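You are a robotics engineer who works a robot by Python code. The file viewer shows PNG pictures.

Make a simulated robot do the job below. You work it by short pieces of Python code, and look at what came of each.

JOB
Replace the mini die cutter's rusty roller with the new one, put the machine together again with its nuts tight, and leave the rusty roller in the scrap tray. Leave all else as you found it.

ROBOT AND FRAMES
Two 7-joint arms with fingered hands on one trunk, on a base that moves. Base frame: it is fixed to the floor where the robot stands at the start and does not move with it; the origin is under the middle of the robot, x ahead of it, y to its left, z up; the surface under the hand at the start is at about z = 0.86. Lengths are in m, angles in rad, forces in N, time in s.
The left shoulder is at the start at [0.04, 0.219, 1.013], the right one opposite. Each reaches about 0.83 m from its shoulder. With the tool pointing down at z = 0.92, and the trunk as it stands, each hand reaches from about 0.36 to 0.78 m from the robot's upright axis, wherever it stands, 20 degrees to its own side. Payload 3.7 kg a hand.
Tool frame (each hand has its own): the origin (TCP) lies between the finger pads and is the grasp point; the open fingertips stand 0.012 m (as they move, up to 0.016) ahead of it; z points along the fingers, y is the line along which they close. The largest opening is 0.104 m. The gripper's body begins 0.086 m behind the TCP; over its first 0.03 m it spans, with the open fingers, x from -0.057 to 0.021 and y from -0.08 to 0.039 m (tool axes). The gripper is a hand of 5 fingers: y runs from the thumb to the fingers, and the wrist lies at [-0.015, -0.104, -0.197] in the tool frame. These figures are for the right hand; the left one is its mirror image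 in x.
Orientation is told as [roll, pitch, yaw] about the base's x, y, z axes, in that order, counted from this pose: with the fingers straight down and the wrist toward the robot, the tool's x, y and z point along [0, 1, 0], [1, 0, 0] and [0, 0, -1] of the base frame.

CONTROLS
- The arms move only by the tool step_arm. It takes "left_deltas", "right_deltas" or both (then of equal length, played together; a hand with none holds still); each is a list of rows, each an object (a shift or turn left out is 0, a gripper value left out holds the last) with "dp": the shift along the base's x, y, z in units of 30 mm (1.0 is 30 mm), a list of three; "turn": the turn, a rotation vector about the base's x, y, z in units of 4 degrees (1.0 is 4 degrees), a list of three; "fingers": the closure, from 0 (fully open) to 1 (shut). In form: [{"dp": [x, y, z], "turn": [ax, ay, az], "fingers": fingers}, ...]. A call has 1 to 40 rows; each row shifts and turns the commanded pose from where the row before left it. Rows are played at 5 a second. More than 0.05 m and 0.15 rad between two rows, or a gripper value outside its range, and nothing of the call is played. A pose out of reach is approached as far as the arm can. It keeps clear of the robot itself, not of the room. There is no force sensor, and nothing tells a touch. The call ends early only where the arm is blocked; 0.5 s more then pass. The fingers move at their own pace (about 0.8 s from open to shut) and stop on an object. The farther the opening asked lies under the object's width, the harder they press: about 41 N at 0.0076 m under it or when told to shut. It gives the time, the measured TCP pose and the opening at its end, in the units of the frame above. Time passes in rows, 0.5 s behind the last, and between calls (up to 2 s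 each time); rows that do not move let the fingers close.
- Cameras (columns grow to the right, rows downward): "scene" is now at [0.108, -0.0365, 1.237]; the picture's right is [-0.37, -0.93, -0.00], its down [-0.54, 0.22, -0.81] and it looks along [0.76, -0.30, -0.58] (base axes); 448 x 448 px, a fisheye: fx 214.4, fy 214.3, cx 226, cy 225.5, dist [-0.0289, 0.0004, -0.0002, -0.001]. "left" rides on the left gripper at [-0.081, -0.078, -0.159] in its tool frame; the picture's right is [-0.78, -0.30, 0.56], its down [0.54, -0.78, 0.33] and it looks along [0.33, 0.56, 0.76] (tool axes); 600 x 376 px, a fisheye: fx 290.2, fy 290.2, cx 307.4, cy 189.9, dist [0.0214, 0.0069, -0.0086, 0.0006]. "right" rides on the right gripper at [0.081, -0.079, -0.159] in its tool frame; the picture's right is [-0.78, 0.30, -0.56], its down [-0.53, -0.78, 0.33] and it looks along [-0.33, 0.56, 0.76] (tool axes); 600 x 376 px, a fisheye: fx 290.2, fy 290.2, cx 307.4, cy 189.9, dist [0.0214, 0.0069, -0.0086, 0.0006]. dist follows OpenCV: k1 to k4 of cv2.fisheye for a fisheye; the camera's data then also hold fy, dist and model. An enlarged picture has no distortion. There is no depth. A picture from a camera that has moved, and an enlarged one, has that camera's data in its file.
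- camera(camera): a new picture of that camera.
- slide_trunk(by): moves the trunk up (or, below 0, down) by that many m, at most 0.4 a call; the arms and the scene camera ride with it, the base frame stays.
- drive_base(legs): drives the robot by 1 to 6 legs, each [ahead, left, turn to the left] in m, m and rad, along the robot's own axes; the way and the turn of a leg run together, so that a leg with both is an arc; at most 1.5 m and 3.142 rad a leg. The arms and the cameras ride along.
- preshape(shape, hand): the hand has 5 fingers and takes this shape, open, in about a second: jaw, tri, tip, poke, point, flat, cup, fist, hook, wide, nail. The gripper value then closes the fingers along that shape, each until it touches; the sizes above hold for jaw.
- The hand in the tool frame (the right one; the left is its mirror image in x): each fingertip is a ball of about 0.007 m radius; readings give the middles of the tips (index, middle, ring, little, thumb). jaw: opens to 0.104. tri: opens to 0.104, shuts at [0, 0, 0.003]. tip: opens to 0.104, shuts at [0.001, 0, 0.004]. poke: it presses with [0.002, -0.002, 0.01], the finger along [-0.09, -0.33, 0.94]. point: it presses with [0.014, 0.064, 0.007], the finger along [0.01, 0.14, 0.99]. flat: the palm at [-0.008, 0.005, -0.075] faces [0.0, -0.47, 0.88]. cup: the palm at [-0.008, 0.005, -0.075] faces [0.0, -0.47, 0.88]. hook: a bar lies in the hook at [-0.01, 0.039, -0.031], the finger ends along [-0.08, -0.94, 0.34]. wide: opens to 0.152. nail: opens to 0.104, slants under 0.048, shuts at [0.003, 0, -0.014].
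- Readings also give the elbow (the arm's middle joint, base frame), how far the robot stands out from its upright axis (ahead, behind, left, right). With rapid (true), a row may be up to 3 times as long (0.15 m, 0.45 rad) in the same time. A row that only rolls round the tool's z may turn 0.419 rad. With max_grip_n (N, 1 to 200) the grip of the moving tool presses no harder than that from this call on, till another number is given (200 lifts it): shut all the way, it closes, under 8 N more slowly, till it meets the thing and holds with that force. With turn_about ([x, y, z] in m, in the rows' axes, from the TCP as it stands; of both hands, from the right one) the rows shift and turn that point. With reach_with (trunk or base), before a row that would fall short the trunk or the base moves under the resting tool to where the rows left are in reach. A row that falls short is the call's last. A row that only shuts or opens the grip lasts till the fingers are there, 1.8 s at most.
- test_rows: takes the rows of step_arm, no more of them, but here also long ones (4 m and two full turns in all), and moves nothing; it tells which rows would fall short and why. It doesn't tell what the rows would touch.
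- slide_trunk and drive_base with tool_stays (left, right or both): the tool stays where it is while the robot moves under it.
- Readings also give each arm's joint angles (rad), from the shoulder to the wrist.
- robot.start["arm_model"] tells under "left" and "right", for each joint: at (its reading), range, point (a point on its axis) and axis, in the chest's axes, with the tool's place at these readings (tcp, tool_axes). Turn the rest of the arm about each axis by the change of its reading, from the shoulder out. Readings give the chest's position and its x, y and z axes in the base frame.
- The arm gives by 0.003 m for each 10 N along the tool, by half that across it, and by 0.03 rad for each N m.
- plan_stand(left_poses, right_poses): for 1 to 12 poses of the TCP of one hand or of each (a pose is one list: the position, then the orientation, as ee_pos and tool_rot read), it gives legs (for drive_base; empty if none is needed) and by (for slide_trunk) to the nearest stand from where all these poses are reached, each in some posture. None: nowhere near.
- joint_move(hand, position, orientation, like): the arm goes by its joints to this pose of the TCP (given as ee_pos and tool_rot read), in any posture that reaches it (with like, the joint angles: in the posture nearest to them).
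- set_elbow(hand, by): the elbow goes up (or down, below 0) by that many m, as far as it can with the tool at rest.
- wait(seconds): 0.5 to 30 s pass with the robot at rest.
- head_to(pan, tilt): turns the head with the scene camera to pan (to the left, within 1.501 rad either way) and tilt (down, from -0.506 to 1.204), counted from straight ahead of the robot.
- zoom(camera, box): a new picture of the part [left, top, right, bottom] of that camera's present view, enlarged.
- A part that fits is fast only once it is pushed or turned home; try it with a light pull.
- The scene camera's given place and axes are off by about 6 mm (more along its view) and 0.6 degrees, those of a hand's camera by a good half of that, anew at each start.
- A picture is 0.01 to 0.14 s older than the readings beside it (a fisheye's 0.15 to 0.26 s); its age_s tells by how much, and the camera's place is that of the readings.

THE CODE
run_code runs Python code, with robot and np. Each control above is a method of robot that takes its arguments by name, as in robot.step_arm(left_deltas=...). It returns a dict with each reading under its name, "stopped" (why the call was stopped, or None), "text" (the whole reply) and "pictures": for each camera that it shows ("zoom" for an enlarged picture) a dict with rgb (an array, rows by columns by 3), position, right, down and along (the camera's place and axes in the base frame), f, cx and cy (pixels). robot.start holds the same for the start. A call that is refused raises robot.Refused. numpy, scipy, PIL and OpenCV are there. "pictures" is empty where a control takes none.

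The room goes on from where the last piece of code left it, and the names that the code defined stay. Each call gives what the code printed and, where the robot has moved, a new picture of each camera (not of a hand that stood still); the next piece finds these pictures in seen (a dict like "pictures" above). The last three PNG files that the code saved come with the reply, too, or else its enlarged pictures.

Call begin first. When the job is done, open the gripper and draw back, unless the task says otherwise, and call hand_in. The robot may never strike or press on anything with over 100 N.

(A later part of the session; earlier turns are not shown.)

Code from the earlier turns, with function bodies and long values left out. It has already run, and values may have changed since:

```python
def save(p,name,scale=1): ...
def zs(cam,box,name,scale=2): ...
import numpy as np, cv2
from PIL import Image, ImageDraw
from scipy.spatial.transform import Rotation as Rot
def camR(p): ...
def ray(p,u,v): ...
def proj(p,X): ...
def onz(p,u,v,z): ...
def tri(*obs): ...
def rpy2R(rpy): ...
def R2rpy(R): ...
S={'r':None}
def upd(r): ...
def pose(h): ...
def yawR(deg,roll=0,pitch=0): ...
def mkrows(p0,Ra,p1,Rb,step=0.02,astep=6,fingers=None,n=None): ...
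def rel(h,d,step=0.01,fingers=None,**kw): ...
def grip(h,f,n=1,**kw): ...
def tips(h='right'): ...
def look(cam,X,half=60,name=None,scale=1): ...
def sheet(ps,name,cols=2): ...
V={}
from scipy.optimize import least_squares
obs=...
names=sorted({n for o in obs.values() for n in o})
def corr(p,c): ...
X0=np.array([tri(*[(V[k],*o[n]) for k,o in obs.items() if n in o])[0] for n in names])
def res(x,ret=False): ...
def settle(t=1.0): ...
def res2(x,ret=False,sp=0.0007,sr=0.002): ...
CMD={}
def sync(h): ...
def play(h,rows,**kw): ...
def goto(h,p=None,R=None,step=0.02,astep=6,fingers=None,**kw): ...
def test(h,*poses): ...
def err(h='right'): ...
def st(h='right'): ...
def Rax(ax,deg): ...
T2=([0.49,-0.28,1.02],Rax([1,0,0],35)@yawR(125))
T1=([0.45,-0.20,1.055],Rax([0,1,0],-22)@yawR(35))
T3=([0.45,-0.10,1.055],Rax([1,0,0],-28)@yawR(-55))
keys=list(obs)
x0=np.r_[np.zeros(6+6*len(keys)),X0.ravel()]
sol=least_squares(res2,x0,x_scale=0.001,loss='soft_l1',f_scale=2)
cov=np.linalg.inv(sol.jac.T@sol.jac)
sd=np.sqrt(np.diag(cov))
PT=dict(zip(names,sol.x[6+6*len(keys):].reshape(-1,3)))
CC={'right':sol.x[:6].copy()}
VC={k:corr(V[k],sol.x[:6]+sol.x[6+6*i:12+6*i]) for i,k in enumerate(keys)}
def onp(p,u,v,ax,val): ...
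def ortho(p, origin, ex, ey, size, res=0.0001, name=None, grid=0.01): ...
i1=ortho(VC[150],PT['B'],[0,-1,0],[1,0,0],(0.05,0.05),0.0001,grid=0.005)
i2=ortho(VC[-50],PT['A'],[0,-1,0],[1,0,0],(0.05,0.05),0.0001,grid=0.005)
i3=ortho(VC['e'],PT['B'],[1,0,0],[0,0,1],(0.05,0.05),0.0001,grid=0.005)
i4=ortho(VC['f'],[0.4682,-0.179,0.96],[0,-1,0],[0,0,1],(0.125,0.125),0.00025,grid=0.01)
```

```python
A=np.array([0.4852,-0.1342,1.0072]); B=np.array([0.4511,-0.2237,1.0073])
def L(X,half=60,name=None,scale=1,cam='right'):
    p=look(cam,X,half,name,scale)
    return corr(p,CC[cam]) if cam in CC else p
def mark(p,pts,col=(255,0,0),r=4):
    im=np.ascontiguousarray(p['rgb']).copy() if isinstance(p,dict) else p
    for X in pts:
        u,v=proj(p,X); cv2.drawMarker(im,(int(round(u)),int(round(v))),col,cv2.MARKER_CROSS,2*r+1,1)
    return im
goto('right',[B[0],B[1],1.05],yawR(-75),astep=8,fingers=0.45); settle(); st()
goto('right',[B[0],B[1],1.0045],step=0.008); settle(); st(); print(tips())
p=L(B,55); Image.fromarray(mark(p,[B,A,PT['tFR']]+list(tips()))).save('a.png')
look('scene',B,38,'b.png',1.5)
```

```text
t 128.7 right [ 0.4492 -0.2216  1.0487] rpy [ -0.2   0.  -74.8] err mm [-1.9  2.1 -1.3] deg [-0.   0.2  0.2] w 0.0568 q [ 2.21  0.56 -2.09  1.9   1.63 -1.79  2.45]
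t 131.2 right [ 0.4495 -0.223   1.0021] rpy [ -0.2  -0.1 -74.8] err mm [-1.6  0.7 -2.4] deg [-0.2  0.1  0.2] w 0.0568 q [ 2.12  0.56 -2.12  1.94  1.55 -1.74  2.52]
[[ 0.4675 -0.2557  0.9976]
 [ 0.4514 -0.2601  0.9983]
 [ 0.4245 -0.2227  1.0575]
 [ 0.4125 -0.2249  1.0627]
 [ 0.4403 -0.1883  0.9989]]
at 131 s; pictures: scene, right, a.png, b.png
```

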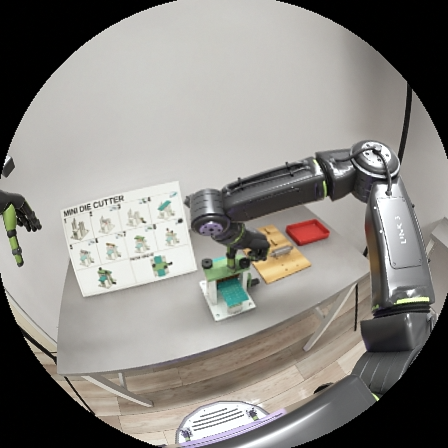

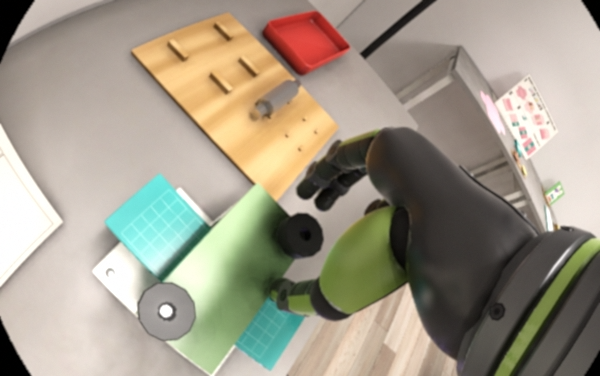

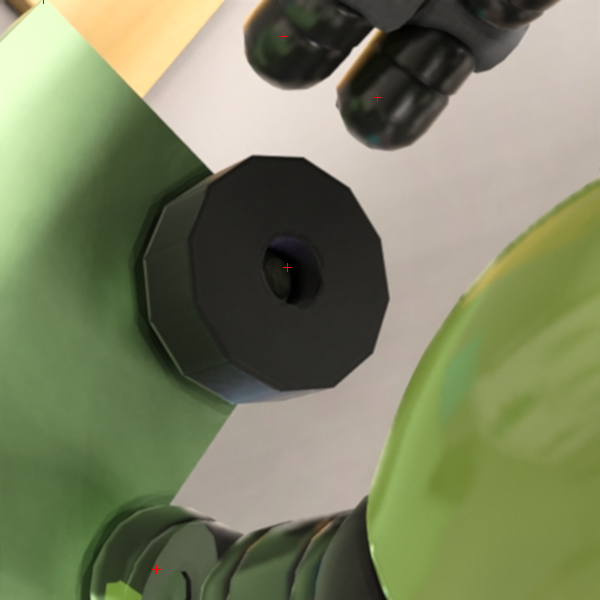

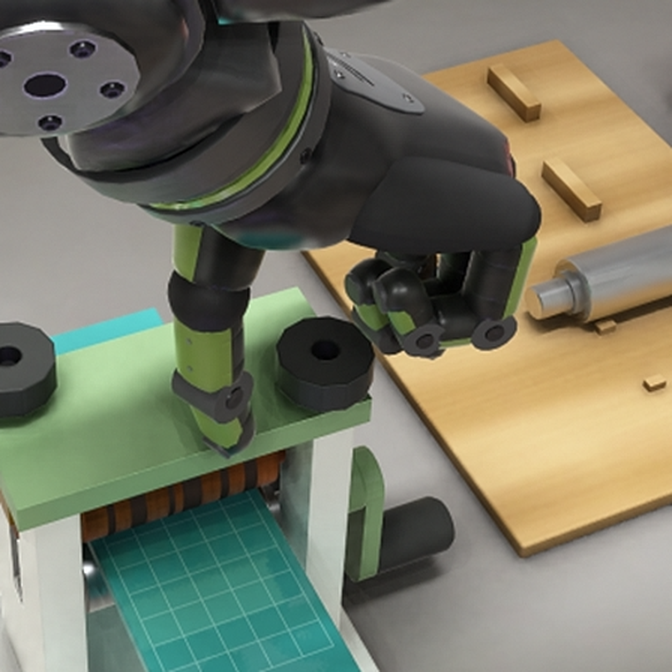

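```python
ks=[k for k in V if 'Rt' in V[k]]
Rtc=Rot.from_matrix(np.array([V[k]['Rt'].T@camR(V[k]) for k in ks])).mean().as_matrix()
ptc=np.mean([V[k]['Rt'].T@(V[k]['position']-V[k]['tcp']) for k in ks],0); print(Rtc,ptc)
ptc=np.array([0.081,-0.0787,-0.1588])
def ctcp(p=None):
    if p is None: p=robot.camera(camera='right')['pictures']['right']
    R=camR(p)@Rtc.T; return np.array(p['position'])-R@ptc,R
def cerr():
    p,R=ctcp(); return (p-CMD['right'][0])*1000, np.degrees(Rot.from_matrix(R@CMD['right'][1].T).as_rotvec())
def st(h='right'):
    r=S['r']; e=err(h); c=cerr() if h=='right' else e
    print('t',r['time_s'],h,'cmd',CMD[h][0],np.degrees(R2rpy(CMD[h][1])).round(1),'err',e[0].round(1),e[1].round(1),'cam err',c[0].round(1),c[1].round(1),'w',r[h+'_gripper_width'])
st()
goto('right',[B[0],B[1],1.03],step=0.008)
E=[]
for y in (-75,-35,5,45,85,125,165,85,5,-75):
    goto('right',R=yawR(y),astep=10); settle(0.5); st(); E.append(np.r_[np.concatenate(err()),np.concatenate(cerr())])
print(np.mean(E,0),np.std(E,0))
```

```text
[[-0.7761 -0.535  -0.3338]
 [ 0.2966 -0.7768  0.5555]
 [-0.5565  0.3322  0.7616]] [ 0.0813 -0.0783 -0.1587]
t 131.2 right cmd [ 0.4511 -0.2237  1.0045] [  0.   0. -75.] err [-1.6  0.7 -2.4] [-0.2  0.1  0.2] cam err [-1.3  1.  -2.3] [-0.1  0.3  0.2] w 0.0568
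t 133.2 right cmd [ 0.4511 -0.2237  1.03  ] [  0.   0. -75.] err [-0.   2.3 -1.7] [-0.2  0.1  0.2] cam err [-0.9  1.1 -1. ] [-0.1  0.2  0.1] w 0.0568
t 135.0 right cmd [ 0.4511 -0.2237  1.03  ] [  0.   0. -35.] err [-0.6  2.1 -1.8] [-0.3  0.2  0.5] cam err [-0.4  1.2 -2.4] [-0.3  0.2  0.3] w 0.0568
t 136.8 right cmd [ 0.4511 -0.2237  1.03  ] [-0.  0.  5.] err [-0.3 -0.6 -2.6] [-0.2 -0.4  0.3] cam err [-0.7  0.3 -2.3] [-0.2 -0.4  0.3] w 0.0568
t 138.7 right cmd [ 0.4511 -0.2237  1.03  ] [ 0.  0. 45.] err [-1.  -1.2 -0.4] [ 0.2 -0.3 -0.1] cam err [-0.2  0.6 -2.7] [ 0.2 -0.2 -0.1] w 0.0568
t 140.3 right cmd [ 0.4511 -0.2237  1.03  ] [ 0.  0. 85.] err [-0.7 -1.3 -0.9] [ 0.2 -0.2  0.3] cam err [-1.   1.7 -1.5] [ 0.2 -0.2  0.2] w 0.0568
t 142.3 right cmd [ 0.4511 -0.2237  1.03  ] [  0.   0. 125.] err [-0.3  0.2 -2. ] [0.4 0.1 0.1] cam err [-1.6  1.6 -2.6] [0.3 0.  0.2] w 0.0568
t 144.1 right cmd [ 0.4511 -0.2237  1.03  ] [  0.   0. 165.] err [-0.5  1.4 -1.5] [0.2 0.2 0.1] cam err [-1.9  0.6 -1.1] [0.3 0.2 0.1] w 0.0568
t 146.7 right cmd [ 0.4511 -0.2237  1.03  ] [ 0.  0. 85.] err [-1.   0.7 -1.4] [ 0.4 -0.3  0.4] cam err [-0.6  1.3 -1.9] [ 0.4 -0.2  0.3] w 0.0568
t 149.4 right cmd [ 0.4511 -0.2237  1.03  ] [0. 0. 5.] err [-0.8  0.1 -2.2] [-0.2 -0.1  0.2] cam err [ 0.6  1.5 -2.1] [-0.2 -0.1  0.2] w 0.0568
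t 152.1 right cmd [ 0.4511 -0.2237  1.03  ] [  0.   0. -75.] err [-0.5  0.9 -1.4] [-0.4  0.2  0.2] cam err [-0.5 -0.5 -1.5] [-0.5  0.3  0.1] w 0.0568
[-0.57    0.46   -1.59    0.0183 -0.0596  0.2082 -0.7226  0.928  -1.9044  0.0116 -0.024   0.1904] [0.3035 1.1993 0.5991 0.2617 0.2317 0.158  0.6666 0.6593 0.5685 0.2807 0.2314 0.1102]
at 152 s; pictures: scene, right
```

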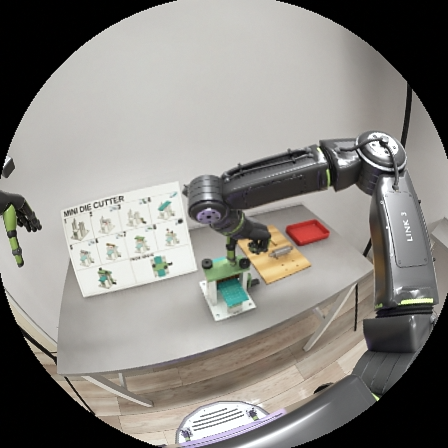

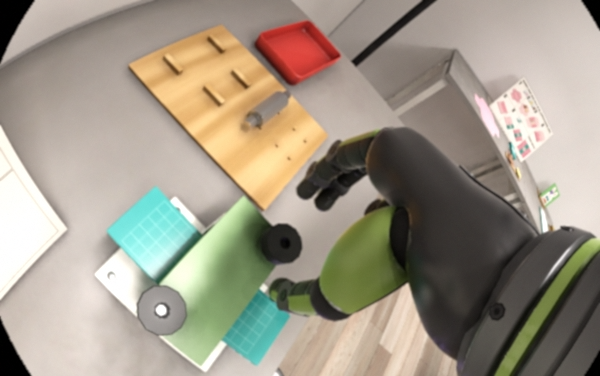

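```python
CMD['right'][0]=CMD['right'][0]+np.array([-0.65,0.75,-1.75])/1000
CMD['right'][1]=Rax([0,0,1],0.2)@CMD['right'][1]
def ydir(y): return yawR(y)[:,1]
goto('right',B+[0,0,-0.0027],yawR(-75),step=0.008); settle(0.5); st()
p0=L(B,55)
r=grip('right',1,max_grip_n=25); settle(0.5); st(); print(np.array(S['r']['right_fingertips'])[[0,1,4]])
p1=L(B,55)
goto('right',R=yawR(-45),astep=5); settle(0.5); st(); print(np.array(S['r']['right_fingertips'])[[0,1,4]])
p2=L(B,55)
goto('right',R=yawR(-15),astep=5); settle(0.5); st(); print(np.array(S['r']['right_fingertips'])[[0,1,4]])
p3=L(B,55)
def bright(im,g=0.6): return (255*(np.asarray(im)/255.)**g).astype(np.uint8)
sheet([bright(mark(p,[B])) for p in (p0,p1,p2,p3)],'a.png')
```

```text
t 153.6 right cmd [ 0.4511 -0.2237  1.0046] [  0.   0. -75.] err [-1.6 -0.4 -0.2] [-0.4  0.2  0.2] cam err [ 0.1  1.1 -0.5] [-0.4  0.3  0.1] w 0.0568
t 156.0 right cmd [ 0.4511 -0.2237  1.0046] [  0.   0. -75.] err [-1.8 -0.5 -0.4] [-0.4  0.2  0.2] cam err [-0.1  1.  -0.8] [-0.4  0.3  0.1] w 0.0209
[[ 0.009   0.0174  0.0049]
 [-0.0087  0.0167  0.003 ]
 [-0.0001 -0.0183  0.0027]]
t 158.2 right cmd [ 0.4511 -0.2237  1.0046] [  0.   0. -45.] err [ 0.1 -0.2 -0.3] [-0.4  0.2  0.1] cam err [ 1.2  1.1 -0. ] [-0.4  0.2  0. ] w 0.0191
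[[ 0.009   0.0174  0.0049]
 [-0.0102  0.0158  0.0029]
 [-0.0003 -0.0185  0.0023]]
t 160.4 right cmd [ 0.4511 -0.2237  1.0046] [  0.   0. -15.] err [ 0.   1.3 -0. ] [-0.3  0.3 -0.1] cam err [-0.2  0.9 -1.2] [-0.4  0.2 -0.1] w 0.0203
[[ 0.0103  0.0162  0.0039]
 [-0.0093  0.0154  0.0029]
 [ 0.0002 -0.0187  0.0028]]
at 160 s; pictures: scene, right, a.png
```

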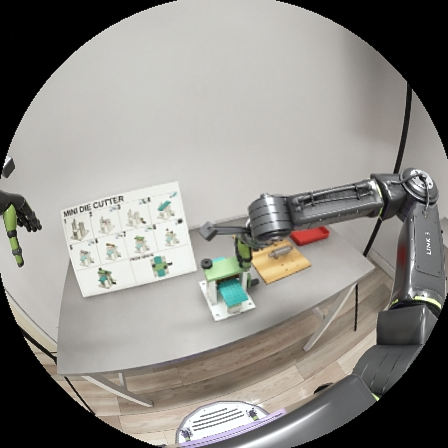

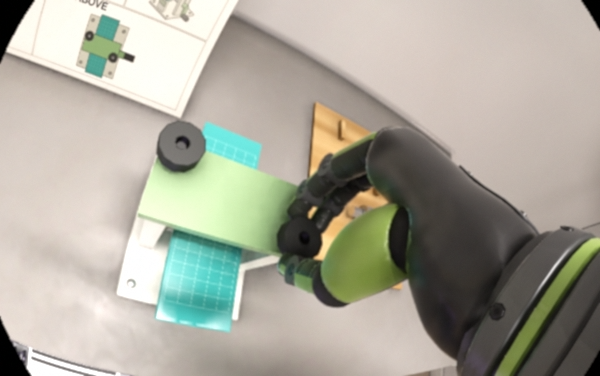

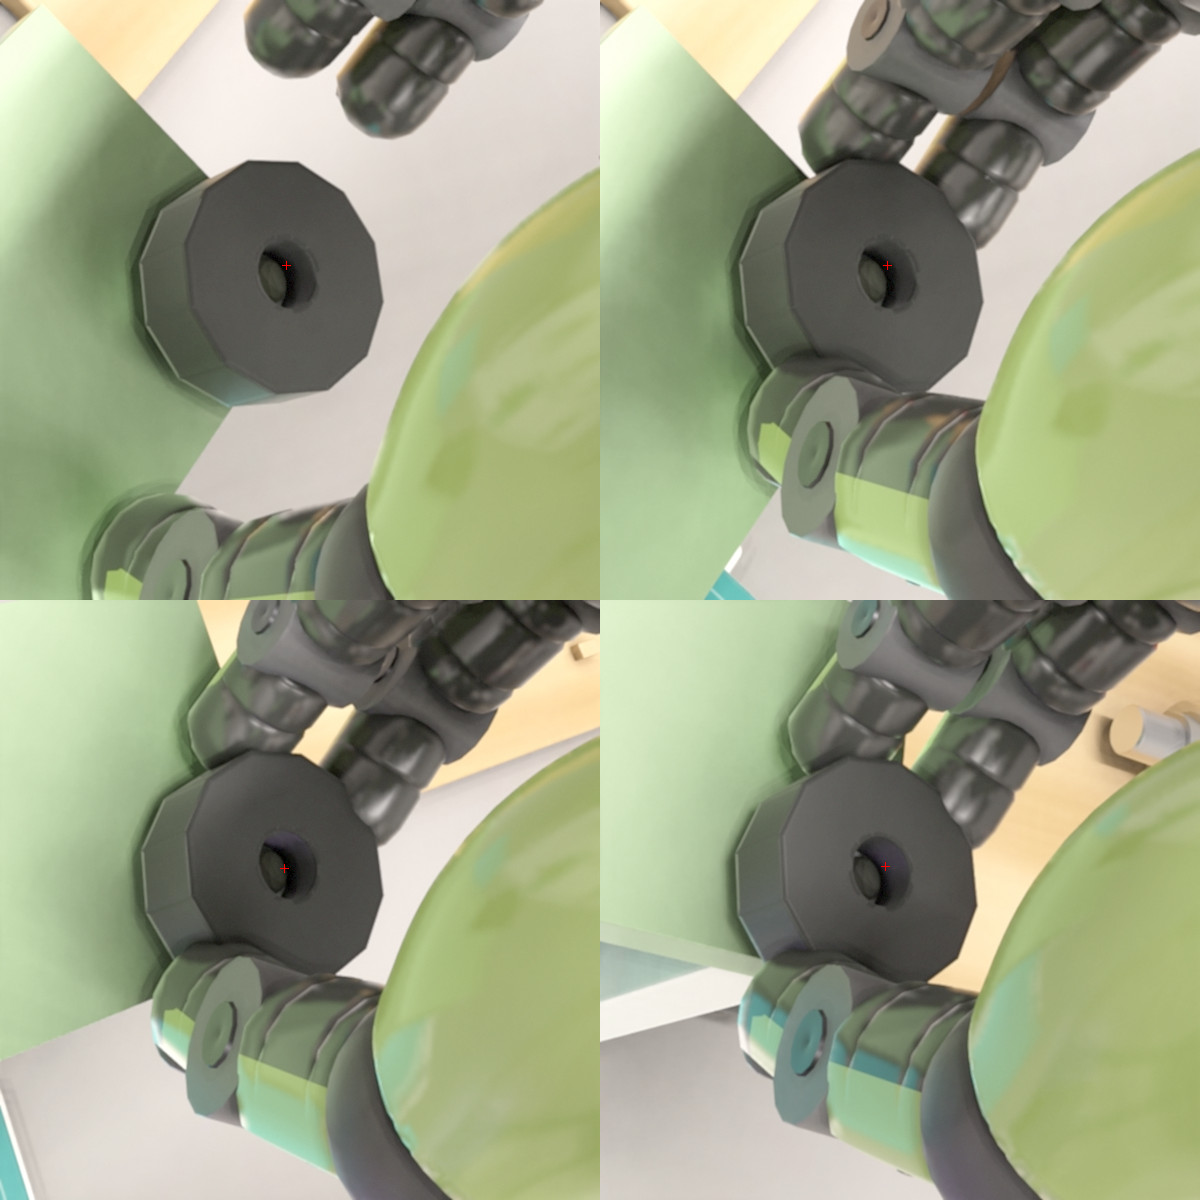

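```python
goto('right',R=yawR(30),astep=5); settle(0.5); st(); print(np.array(S['r']['right_fingertips'])[[0,1,4]])
p4=L(B,55)
q=look('scene',B,30)
sheet([bright(mark(p4,[B])),bright(cv2.resize(q['rgb'],(600,600)))],'a.png')
```

```text
t 163.6 right cmd [ 0.4511 -0.2237  1.0046] [ 0.  0. 30.] err [0.3 1.3 0.4] [ 0.1 -0.1  0.1] cam err [0.4 1.  0.2] [ 0.1 -0.1  0.1] w 0.0192
[[ 0.0092  0.0156  0.0035]
 [-0.0093  0.0154  0.0029]
 [ 0.0002 -0.0187  0.0028]]
at 164 s; pictures: scene, right, a.png
```

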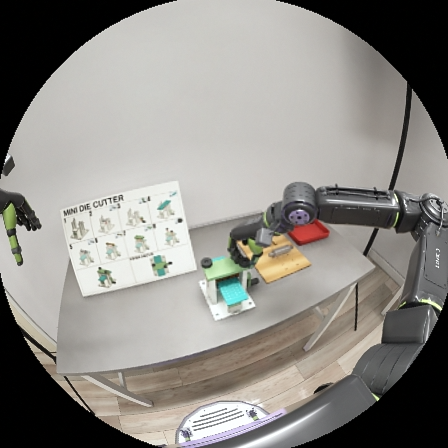

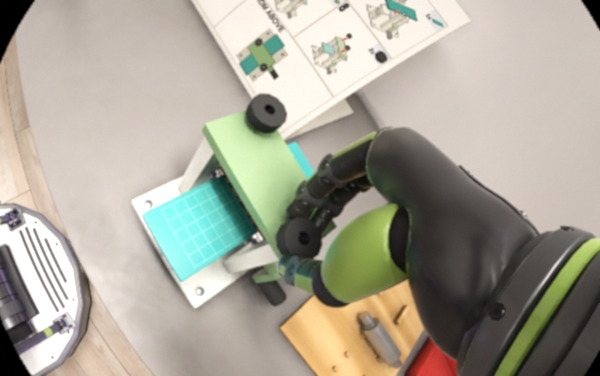

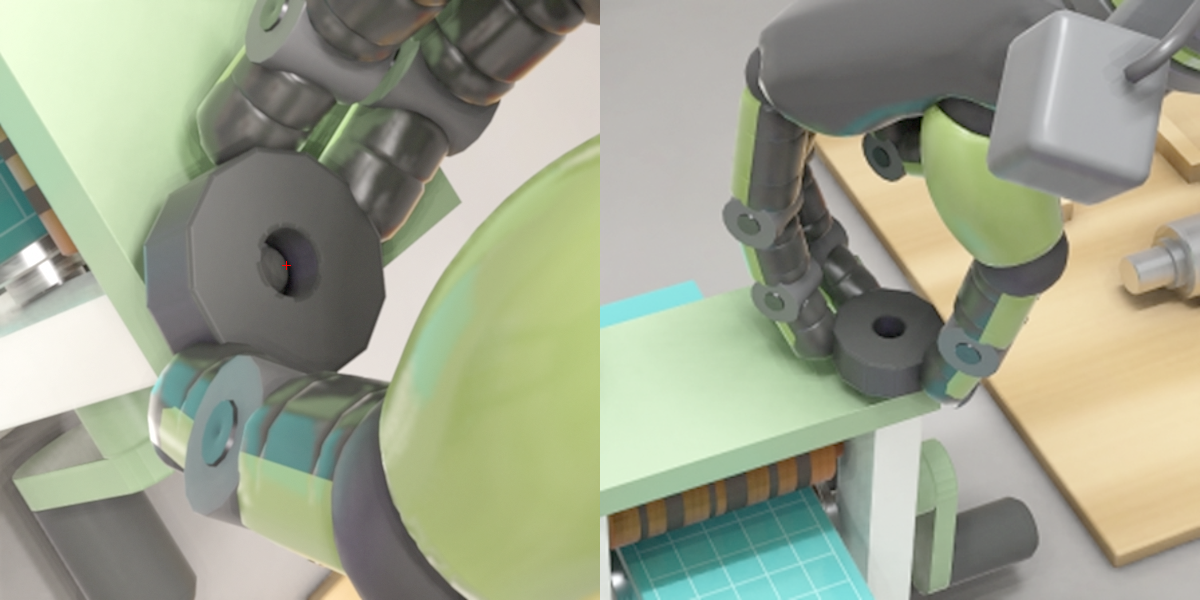

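```python
goto('right',B+[0,0,-0.002],yawR(165),astep=7); settle(0.5); st()
grip('right',0.5); settle(0.5); st()
goto('right',R=yawR(45),astep=12); goto('right',B+[0,0,-0.002],yawR(-75),astep=12); settle(0.5); st()
p5=L(B,55)
def fixcam(p,X,uv):
    # shift the camera sideways so that the known point X falls on pixel uv
    o,d=ray(p,*uv); q=dict(p); w=X-o; q['position']=o+(w-d*(w@d)); return q
sheet([bright(mark(p,[B,PT['tFR']])) for p in (p0,p5)],'a.png')
```

```text
t 168.6 right cmd [ 0.4511 -0.2237  1.0053] [  0.   0. 165.] err [-0.3  1.3 -0.7] [ 0.2  0.4 -0.1] cam err [-2.   0.  -0.1] [ 0.1  0.5 -0.2] w 0.019
t 170.6 right cmd [ 0.4511 -0.2237  1.0053] [  0.   0. 165.] err [ 0.1  1.7 -0.8] [ 0.2  0.4 -0.1] cam err [-1.7  0.5 -0.1] [ 0.1  0.4 -0.2] w 0.0527
t 176.7 right cmd [ 0.4511 -0.2237  1.0053] [  0.   0. -75.] err [-0.3  0.2 -0.2] [0.  0.2 0.1] cam err [-1.2  0.1  0.7] [-0.   0.2  0. ] w 0.0526
at 177 s; pictures: scene, right, a.png
```

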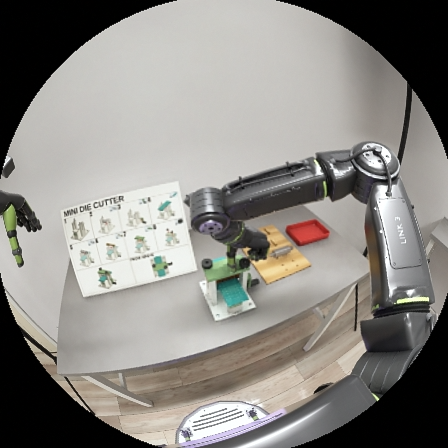

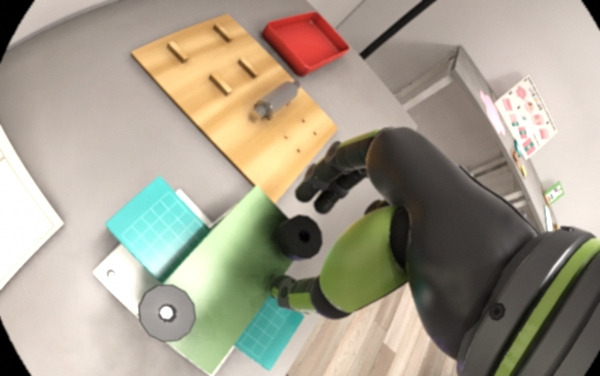

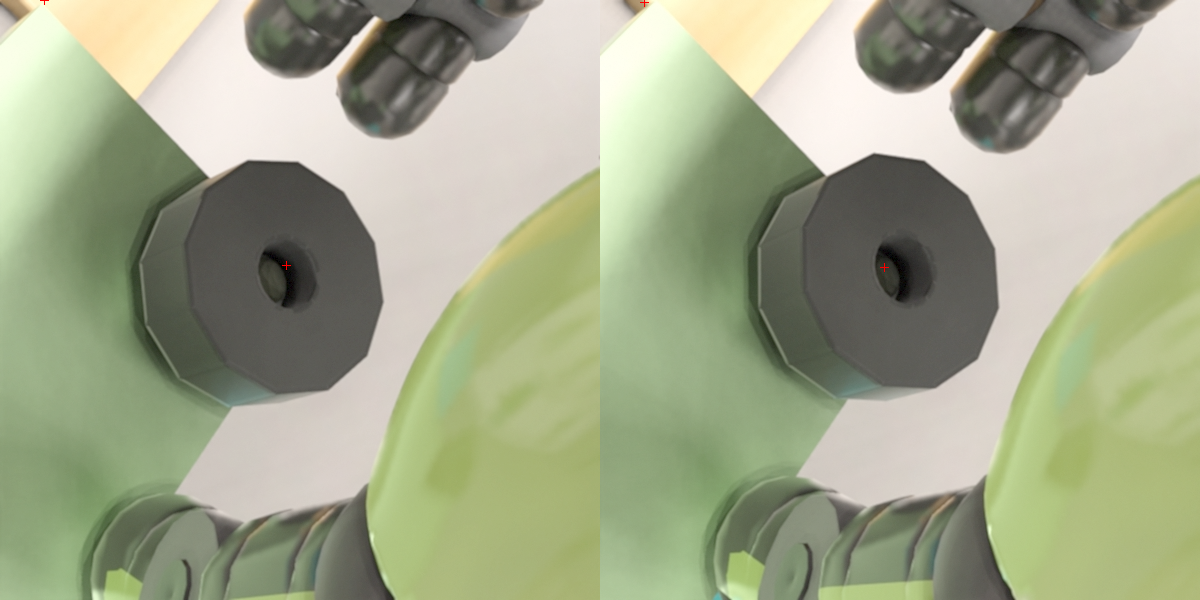

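```python
print('board BR',tri((VC[0],303,50),(VC[-50],95,87),(VC['d'],376,177)))
sp=robot.start['pictures']
print('board TR',tri((sp['scene'],172,135),(seen['scene'],178,181)), 'BL',onz(sp['scene'],66,265,0.86),'BR',onz(sp['scene'],191,238,0.86))
print('TL',tri((sp['left'],420,0),(sp['scene'],172,135)))
RL=Rax([1,0,0],-60)@yawR(-90)
test('left',([0.48,0.15,1.12],RL),([0.51,0.04,1.02],RL))
t=robot.test_rows(left_deltas=mkrows(*CMD['left'],[0.51,0.04,1.02],RL,0.06,15)); print(t['text'])
```

```text
board BR (array([ 0.5973, -0.1275,  0.8662]), array([0.0011, 0.0011, 0.0021]))
board TR (array([ 0.7381, -0.1188,  1.1208]), array([0.0012, 0.0012])) BL [0.5866 0.2791 0.86  ] BR [ 0.5779 -0.1165  0.86  ]
TL (array([ 0.7238, -0.1157,  1.1234]), array([0.0002, 0.0002]))
10 every row is in reach
every row is in reach
left fingertips at the last pose, as now bent (base frame): [[0.505, 0.009, 1.066], [0.522, 0.008, 1.067], [0.539, 0.011, 1.07], [0.554, 0.029, 1.077], [0.511, 0.069, 0.966]]
at 177 s; pictures: scene
```

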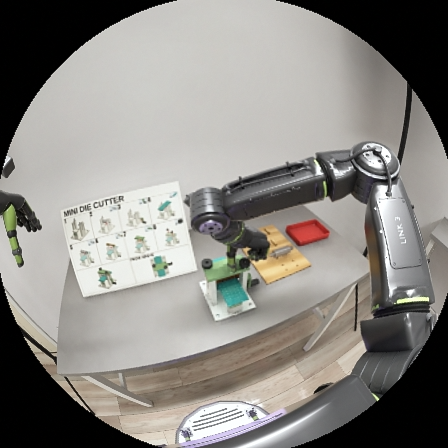

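```python
upd(robot.preshape(shape='fist',hand='left'))
goto('left',[0.50,0.16,1.10],RL,astep=7); goto('left',[0.52,0.04,1.0],RL); settle(); st('left'); print(S['r']['left_elbow'])
q=look('left',[0.468,-0.18,0.995],32,'a.png',1.5); print(q['position'],q['f'])
```

```text
t 186.1 left cmd [0.52 0.04 1.  ] [  0. -60. -90.] err [ 0.3  1.4 -2.1] [ 0.1  0.1 -0.4] cam err [ 0.3  1.4 -2.1] [ 0.1  0.1 -0.4] w 0.0
[0.2544, 0.3512, 0.9706]
[0.442  0.218  1.0103] 2238.2
at 186 s; pictures: scene, left, a.png
```

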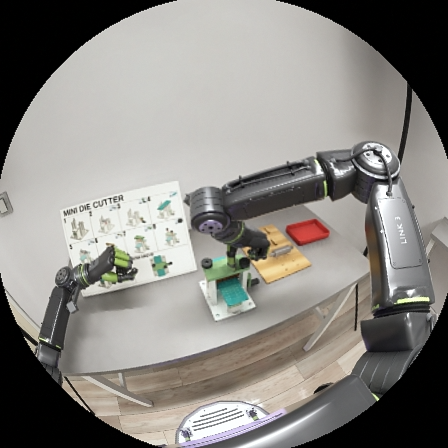

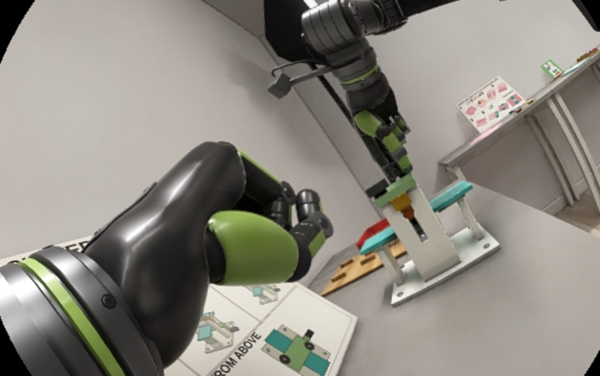

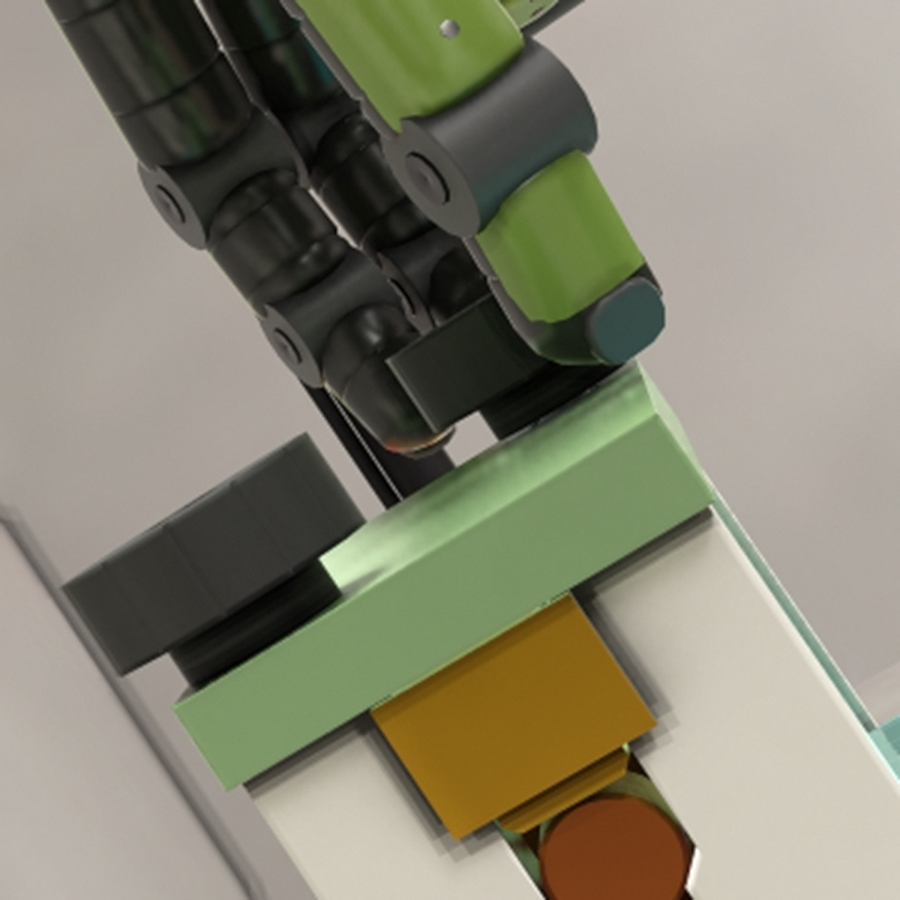

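```python
def fitrot(p,pairs):
    def f(c): 
        q=corr(p,np.r_[c[:3],c[3:]]); return np.r_[np.ravel([proj(q,X)-uv for X,uv in pairs]),c[:3]/0.003,c[3:]/0.01]
    s=least_squares(f,np.zeros(6),x_scale=0.001); print('fit',s.x,s.fun[:-6].round(1)); return corr(p,s.x)
MC=np.array([0.4682,-0.179]); 
qc=fitrot(q,[([0.4422,-0.1222,0.991],np.array([657,412])/1.5),([0.4944,-0.1224,0.991],np.array([176,707])/1.5),([0.4420,-0.2354,0.991],np.array([638,359])/1.5),([0.4942,-0.2356,0.991],np.array([319,558])/1.5)])
LP={k:qc[k] for k in ('position','right','down','along')}
def lzoom(X,half=40):
    full=dict(robot.start['pictures']['left']); full.update(LP)
    u,v=proj(full,X)
    p=dict(robot.zoom(camera='left',box=[int(u-half),int(v-half),int(u-half)+2*half,int(v-half)+2*half])['pictures']['zoom']); p.update(LP); return p
def side(y,zc=0.991,xc=0.4682,size=(0.08,0.06),res=0.0001,half=40,grid=0.005,g=0.6,p=None):
    if p is None: p=lzoom([xc,y,zc],half)
    S['lz']=p
    p=dict(p); p['rgb']=bright(p['rgb'],g)
    return ortho(p,[xc,y,zc],[-1,0,0],[0,0,1],size,res,grid=grid)
i1=side(B[1]); i2=side(A[1],p=S['lz'])
sheet([i1,i2],'a.png',cols=1)
```

```text
fit [ 0.0096 -0.0088 -0.0073 -0.0161 -0.0252  0.0086] [ -5.2   3.1   7.   -4.3  10.5  -6.3 -12.7   7.6]
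at 186 s; pictures: a.png
```

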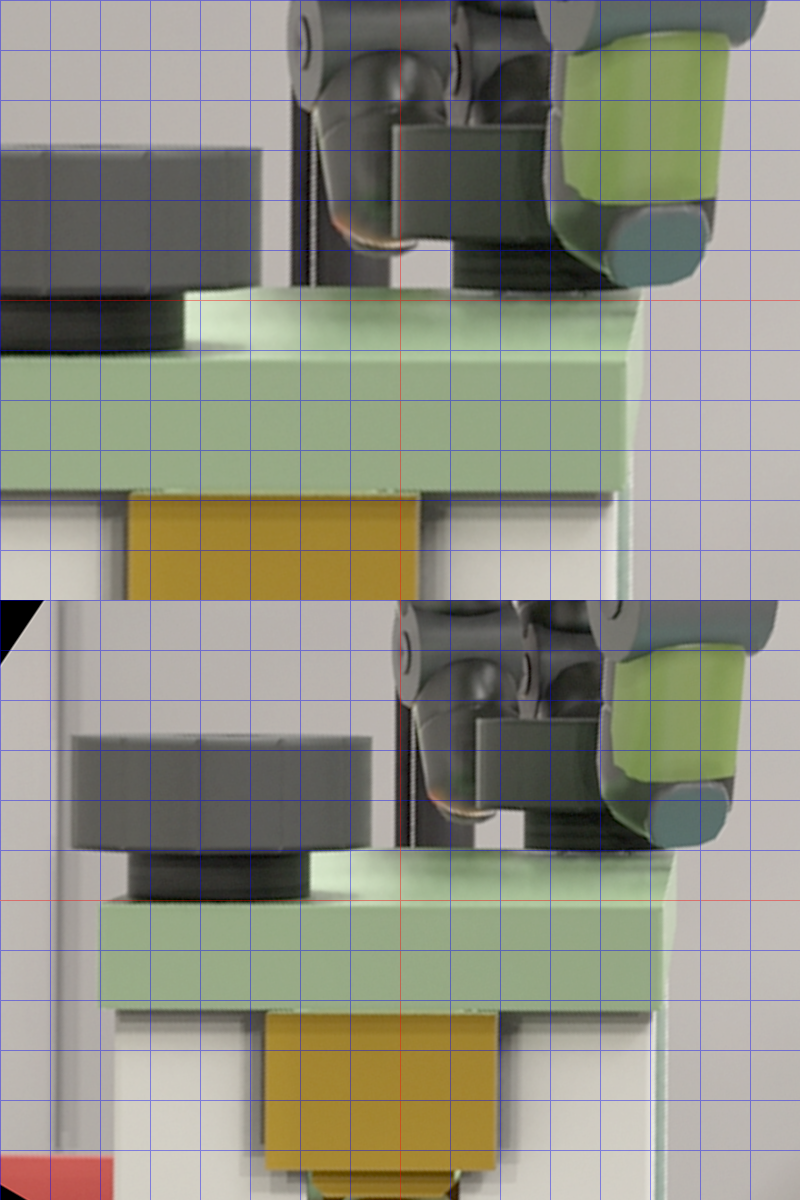

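```python
qc=fitrot(q,[([0.4418,-0.1222,0.991],np.array([657,412])/1.5),([0.4950,-0.1224,0.991],np.array([176,707])/1.5),([0.4414,-0.2354,0.991],np.array([638,359])/1.5)])
LP={k:qc[k] for k in ('position','right','down','along')}; print(LP)
i1=side(B[1]); i2=side(A[1],p=S['lz'])
sheet([i1,i2],'a.png',cols=1)
```

```text
fit [ 0.003  -0.0033  0.0005 -0.0009 -0.0006  0.0033] [ 0.1 -0.1  0.1 -0.2 -0.2  0.2]
{'position': array([0.4381, 0.2162, 1.0115]), 'right': array([-0.7762, -0.3299, -0.5374]), 'down': array([ 0.5368,  0.1015, -0.8376]), 'along': array([ 0.3308, -0.9386,  0.0983])}
at 186 s; pictures: a.png
```

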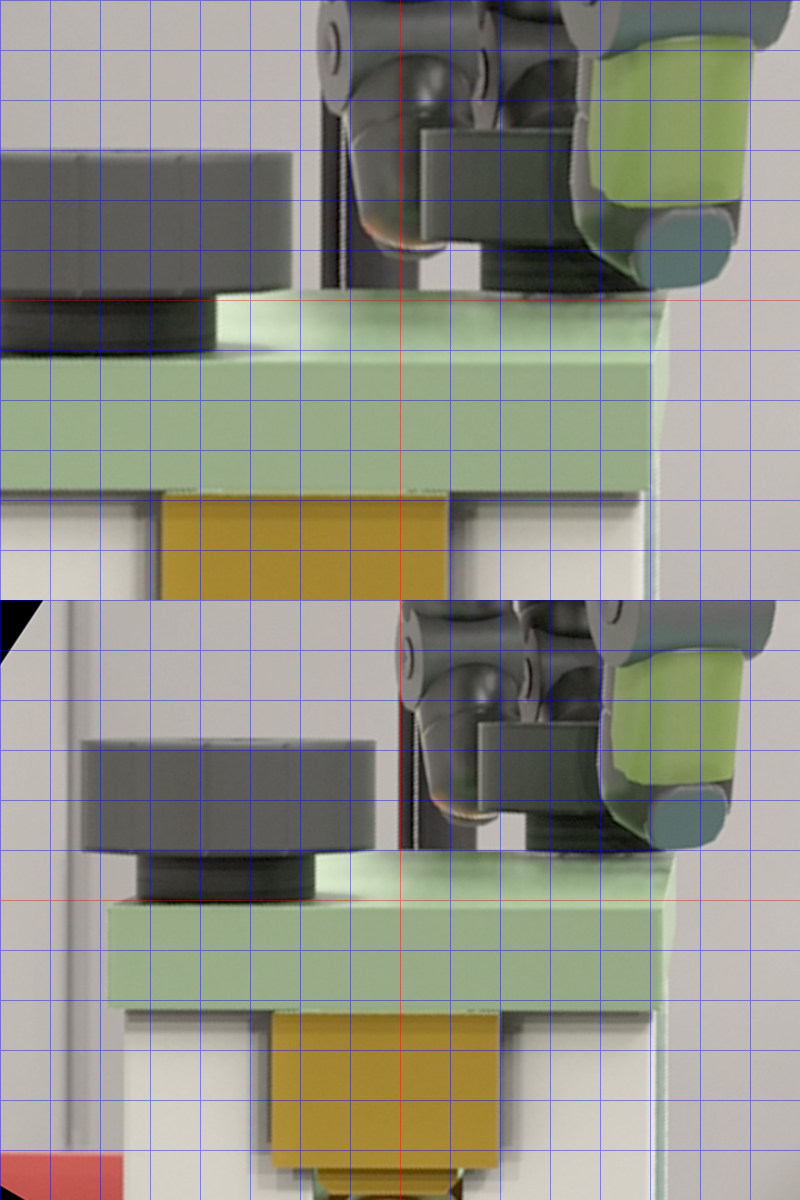

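```python
def nside(N,zc=1.003,**kw): return side(N[1],zc=zc,xc=N[0],size=(0.06,0.04),res=0.0001,half=28,**kw)
def stroke(N,z0,y0,y1,pitch=0.002,g=25,shots=(),astep=7):
    # z0: TCP height at the start
    ims=[]
    grip('right',1,max_grip_n=g)
    for y in list(shots)+[y1]:
        n=int(np.ceil(abs(y-S['yaw'])/170))
        ya=S['yaw']
        for k in range(1,n+1):
            yy=ya+(y-ya)*k/n
            goto('right',[N[0],N[1],z0+(yy-y0)/360*pitch],yawR(yy),astep=astep)
        S['yaw']=y
        if y!=y1: ims.append(nside(N))
    return ims
def rollto(y,z=None,astep=12):
    ya=S['yaw']; n=int(np.ceil(abs(y-ya)/170)); p=CMD['right'][0].copy(); z0=p[2]
    for k in range(1,n+1):
        if z is not None: p[2]=z0+(z-z0)*k/n
        goto('right',p.copy(),yawR(ya+(y-ya)*k/n),astep=astep)
    S['yaw']=y
S['yaw']=-75
zB=1.0072+0.0012
goto('right',[B[0],B[1],zB-0.002])
ims=stroke(B,zB-0.002,-75,165,shots=(0,)); st()
ims.append(nside(B))
grip('right',0.5); rollto(0); ims.append(nside(B)); rollto(-75)
sheet(ims,'a.png')
```

```text
t 197.0 right cmd [ 0.4511 -0.2237  1.0077] [  0.   0. 165.] err [-0.3  0.5 -1.1] [ 0.3  0.3 -0.4] cam err [ 1.   0.2 -2. ] [ 0.5  0.3 -0.4] w 0.0175
at 204 s; pictures: scene, a.png
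```

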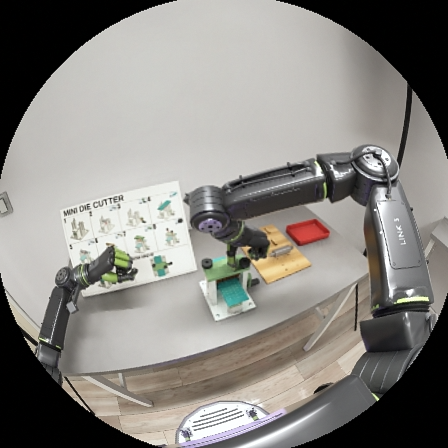

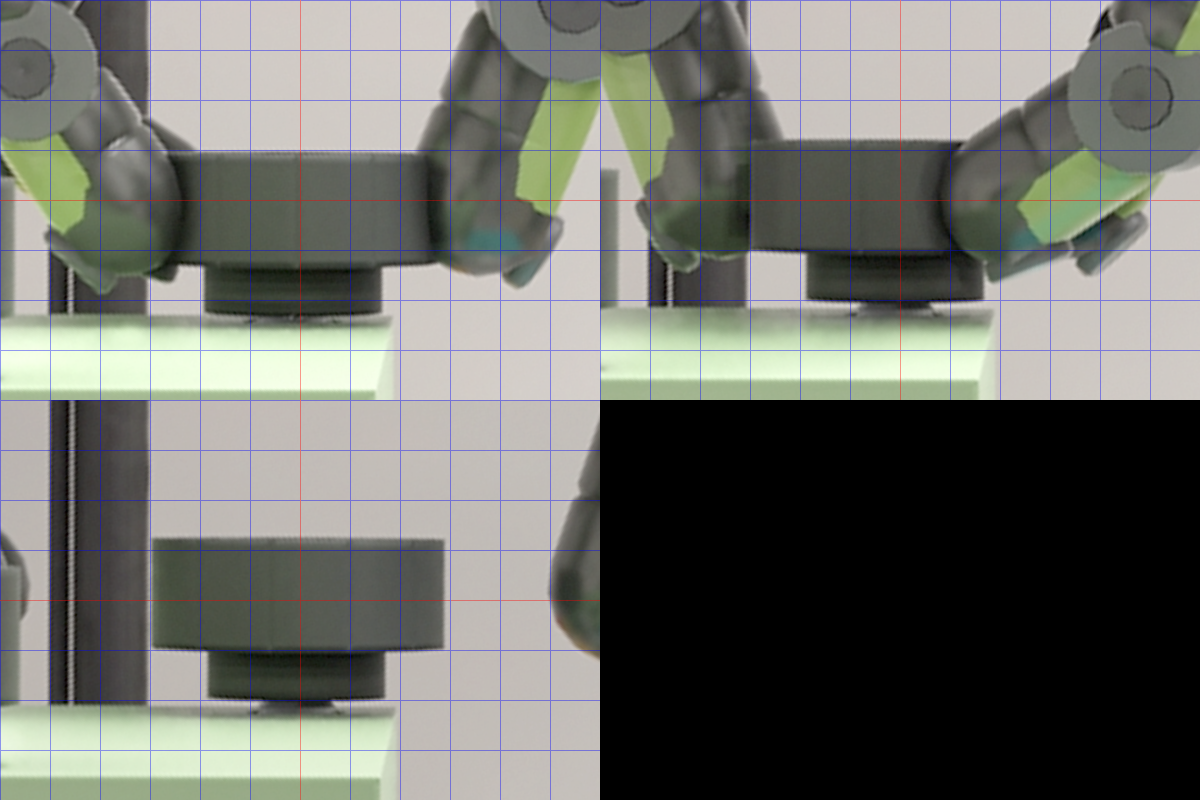

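```python
def nutH(N):
    im=nside(N,grid=0,g=1.0).astype(float); 
    lum=im.mean(2)
    col=lum[:,260:340].mean(1)
    # nut top: first strong fall from the top
    g=np.gradient(cv2.GaussianBlur(col[:,None],(1,5),1)[:,0]); top=np.argmin(g[:230]); 
    w=-np.minimum(g[top-4:top+5],0); top=(w*np.arange(top-4,top+5)).sum()/w.sum()
    gr=(im[...,1]-im[...,2])
    return top,im
def meas(N):
    p=lzoom([N[0],N[1],0.997],28); 
    im=ortho(p,[N[0],N[1],0.997],[-1,0,0],[0,0,1],(0.06,0.055),0.0001,grid=0).astype(float)
    lum=im.mean(2)[:,260:340].mean(1); g=np.gradient(cv2.GaussianBlur(lum[:,None],(1,5),1)[:,0])
    def sub(g,i): w=np.abs(g[i-4:i+5]); return (w*np.arange(i-4,i+5)).sum()/w.sum()
    top=sub(g,5+np.argmin(g[5:230]))
    # lower edge of the plate's left face (green to dark)
    gr=(im[...,1]-im[...,2])[:,260:340].mean(1); gg=np.gradient(cv2.GaussianBlur(gr[:,None],(1,5),1)[:,0])
    cols=slice(260,340) if N[1]>-0.18 else slice(250,330)
    gr=(im[...,1]-im[...,2])[:,cols].mean(1); gg=np.gradient(cv2.GaussianBlur(gr[:,None],(1,5),1)[:,0])
    bot=sub(gg,400+np.argmin(gg[400:545]))
    return top,bot,bright(im)
goto('right',[B[0],B[1],1.0072+0.0014-0.002]); 
rollto(0); t,b,im=meas(B); print(t,b,b-t); ims=[im]; rollto(-75)
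tot=480
for k in range(3):
    z0=1.0072+tot/360*0.00115-0.002
    goto('right',[B[0],B[1],z0])
    stroke(B,z0,-75,165,pitch=0.00115); st(); tot+=240
    grip('right',0.5); rollto(0); t,b,im=meas(B); print(tot,t,b,b-t); ims.append(im); rollto(-75)
sheet(ims,'a.png')
```

```text
157.900334382261 531.0655437835446 373.1652094012836
t 218.6 right cmd [ 0.4511 -0.2237  1.0075] [  0.   0. 165.] err [-1.8 -2.5 -1.8] [ 0.3  0.1 -0.2] cam err [-0.4 -2.5 -2.9] [ 0.3  0.2 -0.1] w 0.0187
720 147.40318978244775 526.1783397552736 378.77514997282583
t 235.7 right cmd [ 0.4511 -0.2237  1.0083] [  0.   0. 165.] err [ 1.1 -1.4 -2.1] [0.4 0.1 0. ] cam err [-1.1 -0.1 -2.2] [ 0.5  0.2 -0.1] w 0.0164
960 140.98592835619456 528.20673758896 387.2208092327654
t 252.6 right cmd [ 0.4511 -0.2237  1.009 ] [  0.   0. 165.] err [ 0.3  0.1 -3.5] [ 0.5 -0.1  0.1] cam err [-0.1  0.6 -3.5] [ 0.5 -0.1  0.2] w 0.0197
1200 132.53583890950415 527.2103156872294 394.6744767777252
at 259 s; pictures: scene, a.png
```

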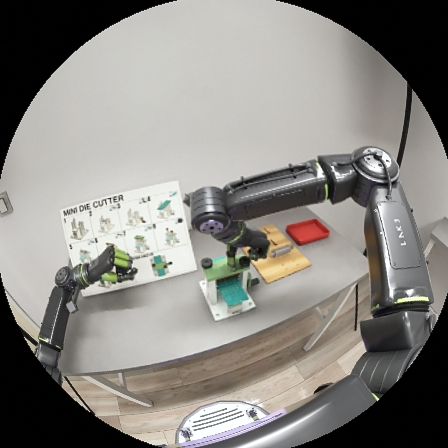

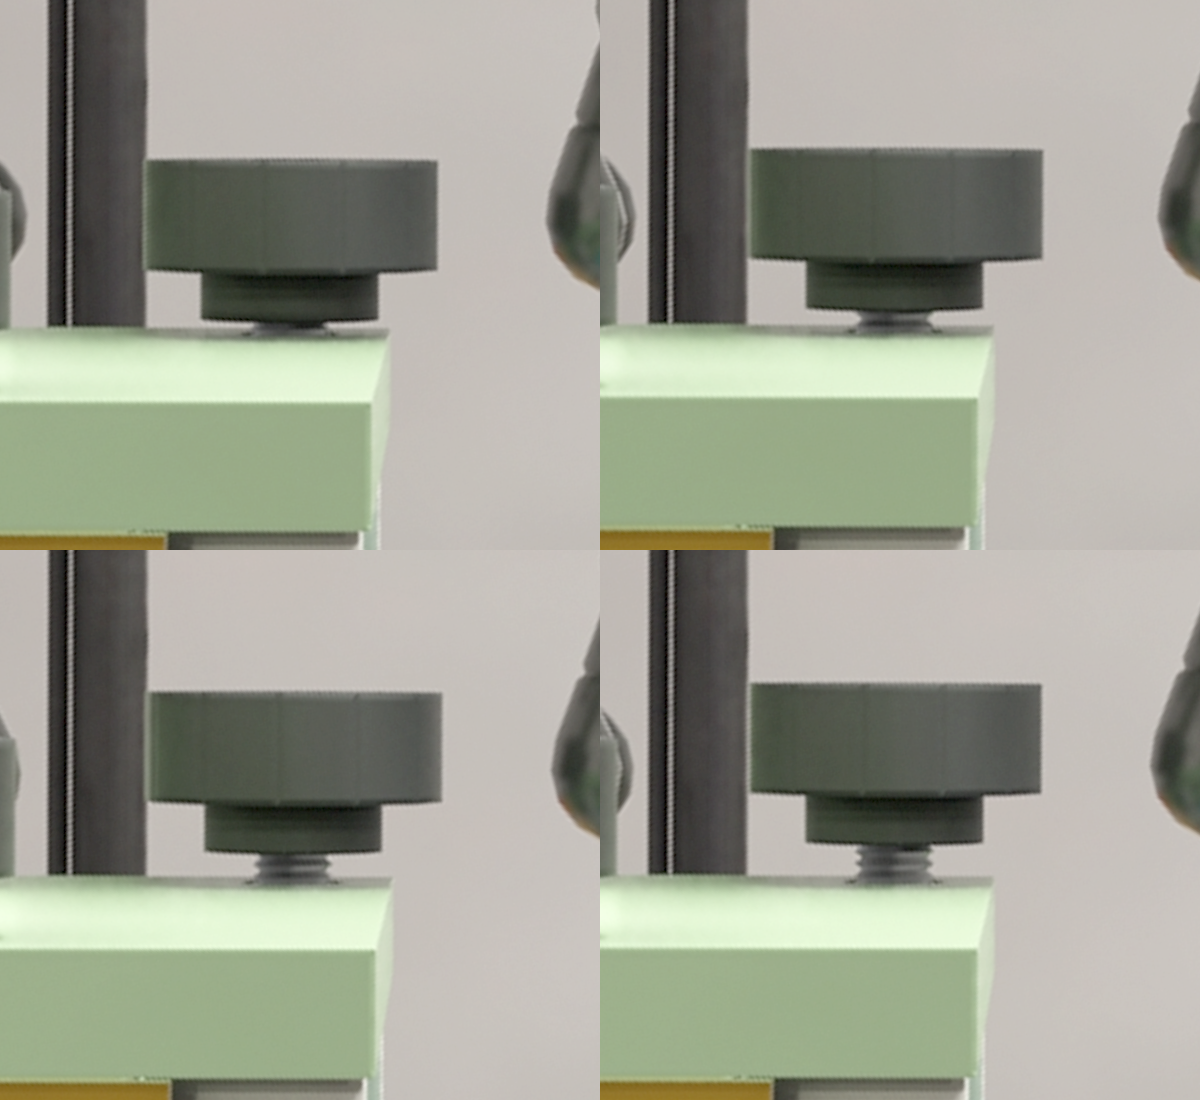

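```python
for y in (-75,45,165,45,-75):
    rollto(y); settle(0.5); st()
print(S['r']['text'])
```

```text
t 259.7 right cmd [ 0.4511 -0.2237  1.009 ] [  0.   0. -75.] err [ 0.9  0.2 -5.1] [0.  0.4 0.1] cam err [ 1.9  1.  -4.2] [0.  0.4 0.2] w 0.0522
t 263.4 right cmd [ 0.4511 -0.2237  1.009 ] [ 0.  0. 45.] err [-0.1  0.1 -4.2] [-0.  -0.2  0.2] cam err [-0.5  1.6 -3.3] [ 0.1 -0.3  0.3] w 0.0522
t 266.5 right cmd [ 0.4511 -0.2237  1.009 ] [  0.   0. 165.] err [ 0.9  1.2 -3.3] [0.4 0.2 0. ] cam err [ 0.2  1.7 -5.3] [ 0.4  0.2 -0. ] w 0.0522
t 269.6 right cmd [ 0.4511 -0.2237  1.009 ] [ 0.  0. 45.] err [ 0.3  0.5 -4.2] [ 0.  -0.3  0.2] cam err [-0.7  1.3 -4.6] [ 0.  -0.3  0.1] w 0.0522
t 273.0 right cmd [ 0.4511 -0.2237  1.009 ] [  0.   0. -75.] err [ 0.6  0.9 -3.8] [-0.3  0.3  0.2] cam err [ 1.  -0.7 -4.2] [-0.3  0.4  0. ] w 0.0522
time_s: 273.0
left_ee_pos: [0.5212, 0.0418, 0.9985]
left_tool_rot: [-0.002, -1.046, -1.576]
left_gripper_width: 0.0
left_shape: fist
left_fingertips: [[-0.0048, -0.0057, -0.0569], [0.0091, -0.0071, -0.0572], [0.0256, -0.0103, -0.063], [0.0363, -0.0095, -0.0675], [-0.0199, 0.0188, -0.019]]
left_joint angles: [0.792, 0.468, -0.613, 1.239, 2.379, -1.21, -1.429]
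left_elbow: [0.2565, 0.3536, 0.9705]
right_ee_pos: [0.4517, -0.2228, 1.0052]
right_tool_rot: [-0.006, -0.003, -1.306]
right_gripper_width: 0.0522
right_shape: tri
right_fingertips: [[0.0085, 0.0331, 0.004], [-0.008, 0.0328, 0.0041], [-0.0255, -0.0073, -0.0558], [-0.0367, -0.0081, -0.0617], [-0.0002, -0.034, 0.003]]
right_joint angles: [2.1, 0.571, -2.093, 1.925, 1.545, -1.761, 2.512]
right_elbow: [0.2824, -0.377, 1.2946]
trunk travel left (down, up): [-0.4, 0.071]
robot x, y, heading: [-0.0011, 0.0019, -0.001]
stands out: [0.584, 0.344, 0.428, 0.449]
chest position: [0.0029, 0.0001, 1.161]
chest axes: [[1.0, 0.0, -0.0026], [0.0, 1.0, 0.0], [0.0026, 0.0, 1.0]]
head pan, tilt: [-0.379, 0.62]
at 273 s; pictures: scene
```

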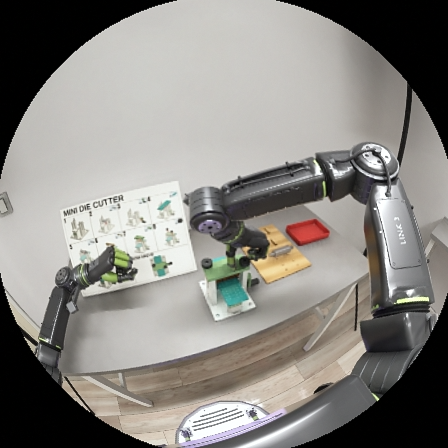

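```python
CMD['right'][0][2]-=0.0042
rel('right',[0,0,0.03]); st()
play('right',[{'dp':[0,0,0.004]}]*40); st()
play('right',[{'dp':[0,0,0.004],'turn':[0,0,0.75]}]*40); st()
play('right',[{'dp':[0,0,-0.02],'turn':[0,0,-1.5]}]*20); st()
for i in range(6): play('right',[{'dp':[0,0,0.03]}])
st()
```

```text
t 274.0 right cmd [ 0.4511 -0.2237  1.0348] [  0.   0. -75.] err [ 0.1  0.1 -0.8] [-0.1  0.3  0.2] cam err [ 1.9  1.  -1.5] [-0.2  0.3  0.1] w 0.0522
t 282.1 right cmd [ 0.4511 -0.2237  1.0396] [  0.   0. -75.] err [ 0.2  0.  -0.7] [-0.3  0.3  0.2] cam err [ 1.3  0.1 -0.6] [-0.2  0.3  0.1] w 0.0522
t 291.0 right cmd [ 0.4511 -0.2237  1.0444] [ 0.  0. 45.] err [ 0.2 -0.2 -2.8] [-0.2 -0.3  0.1] cam err [ 0.4  1.7 -2.1] [-0.3 -0.2  0.2] w 0.0522
t 295.5 right cmd [ 0.4511 -0.2237  1.0324] [  0.   0. -75.] err [ 0.   1.7 -2.1] [-0.1  0.3 -0.2] cam err [ 1.   0.5 -1.7] [-0.2  0.3 -0.1] w 0.0522
t 299.5 right cmd [ 0.4511 -0.2237  1.0378] [  0.   0. -75.] err [ 0.4 -1.  -0.2] [-0.1  0.4 -0. ] cam err [ 0.8 -0.9 -0.4] [-0.2  0.4 -0. ] w 0.0522
at 300 s; pictures: scene, right
```

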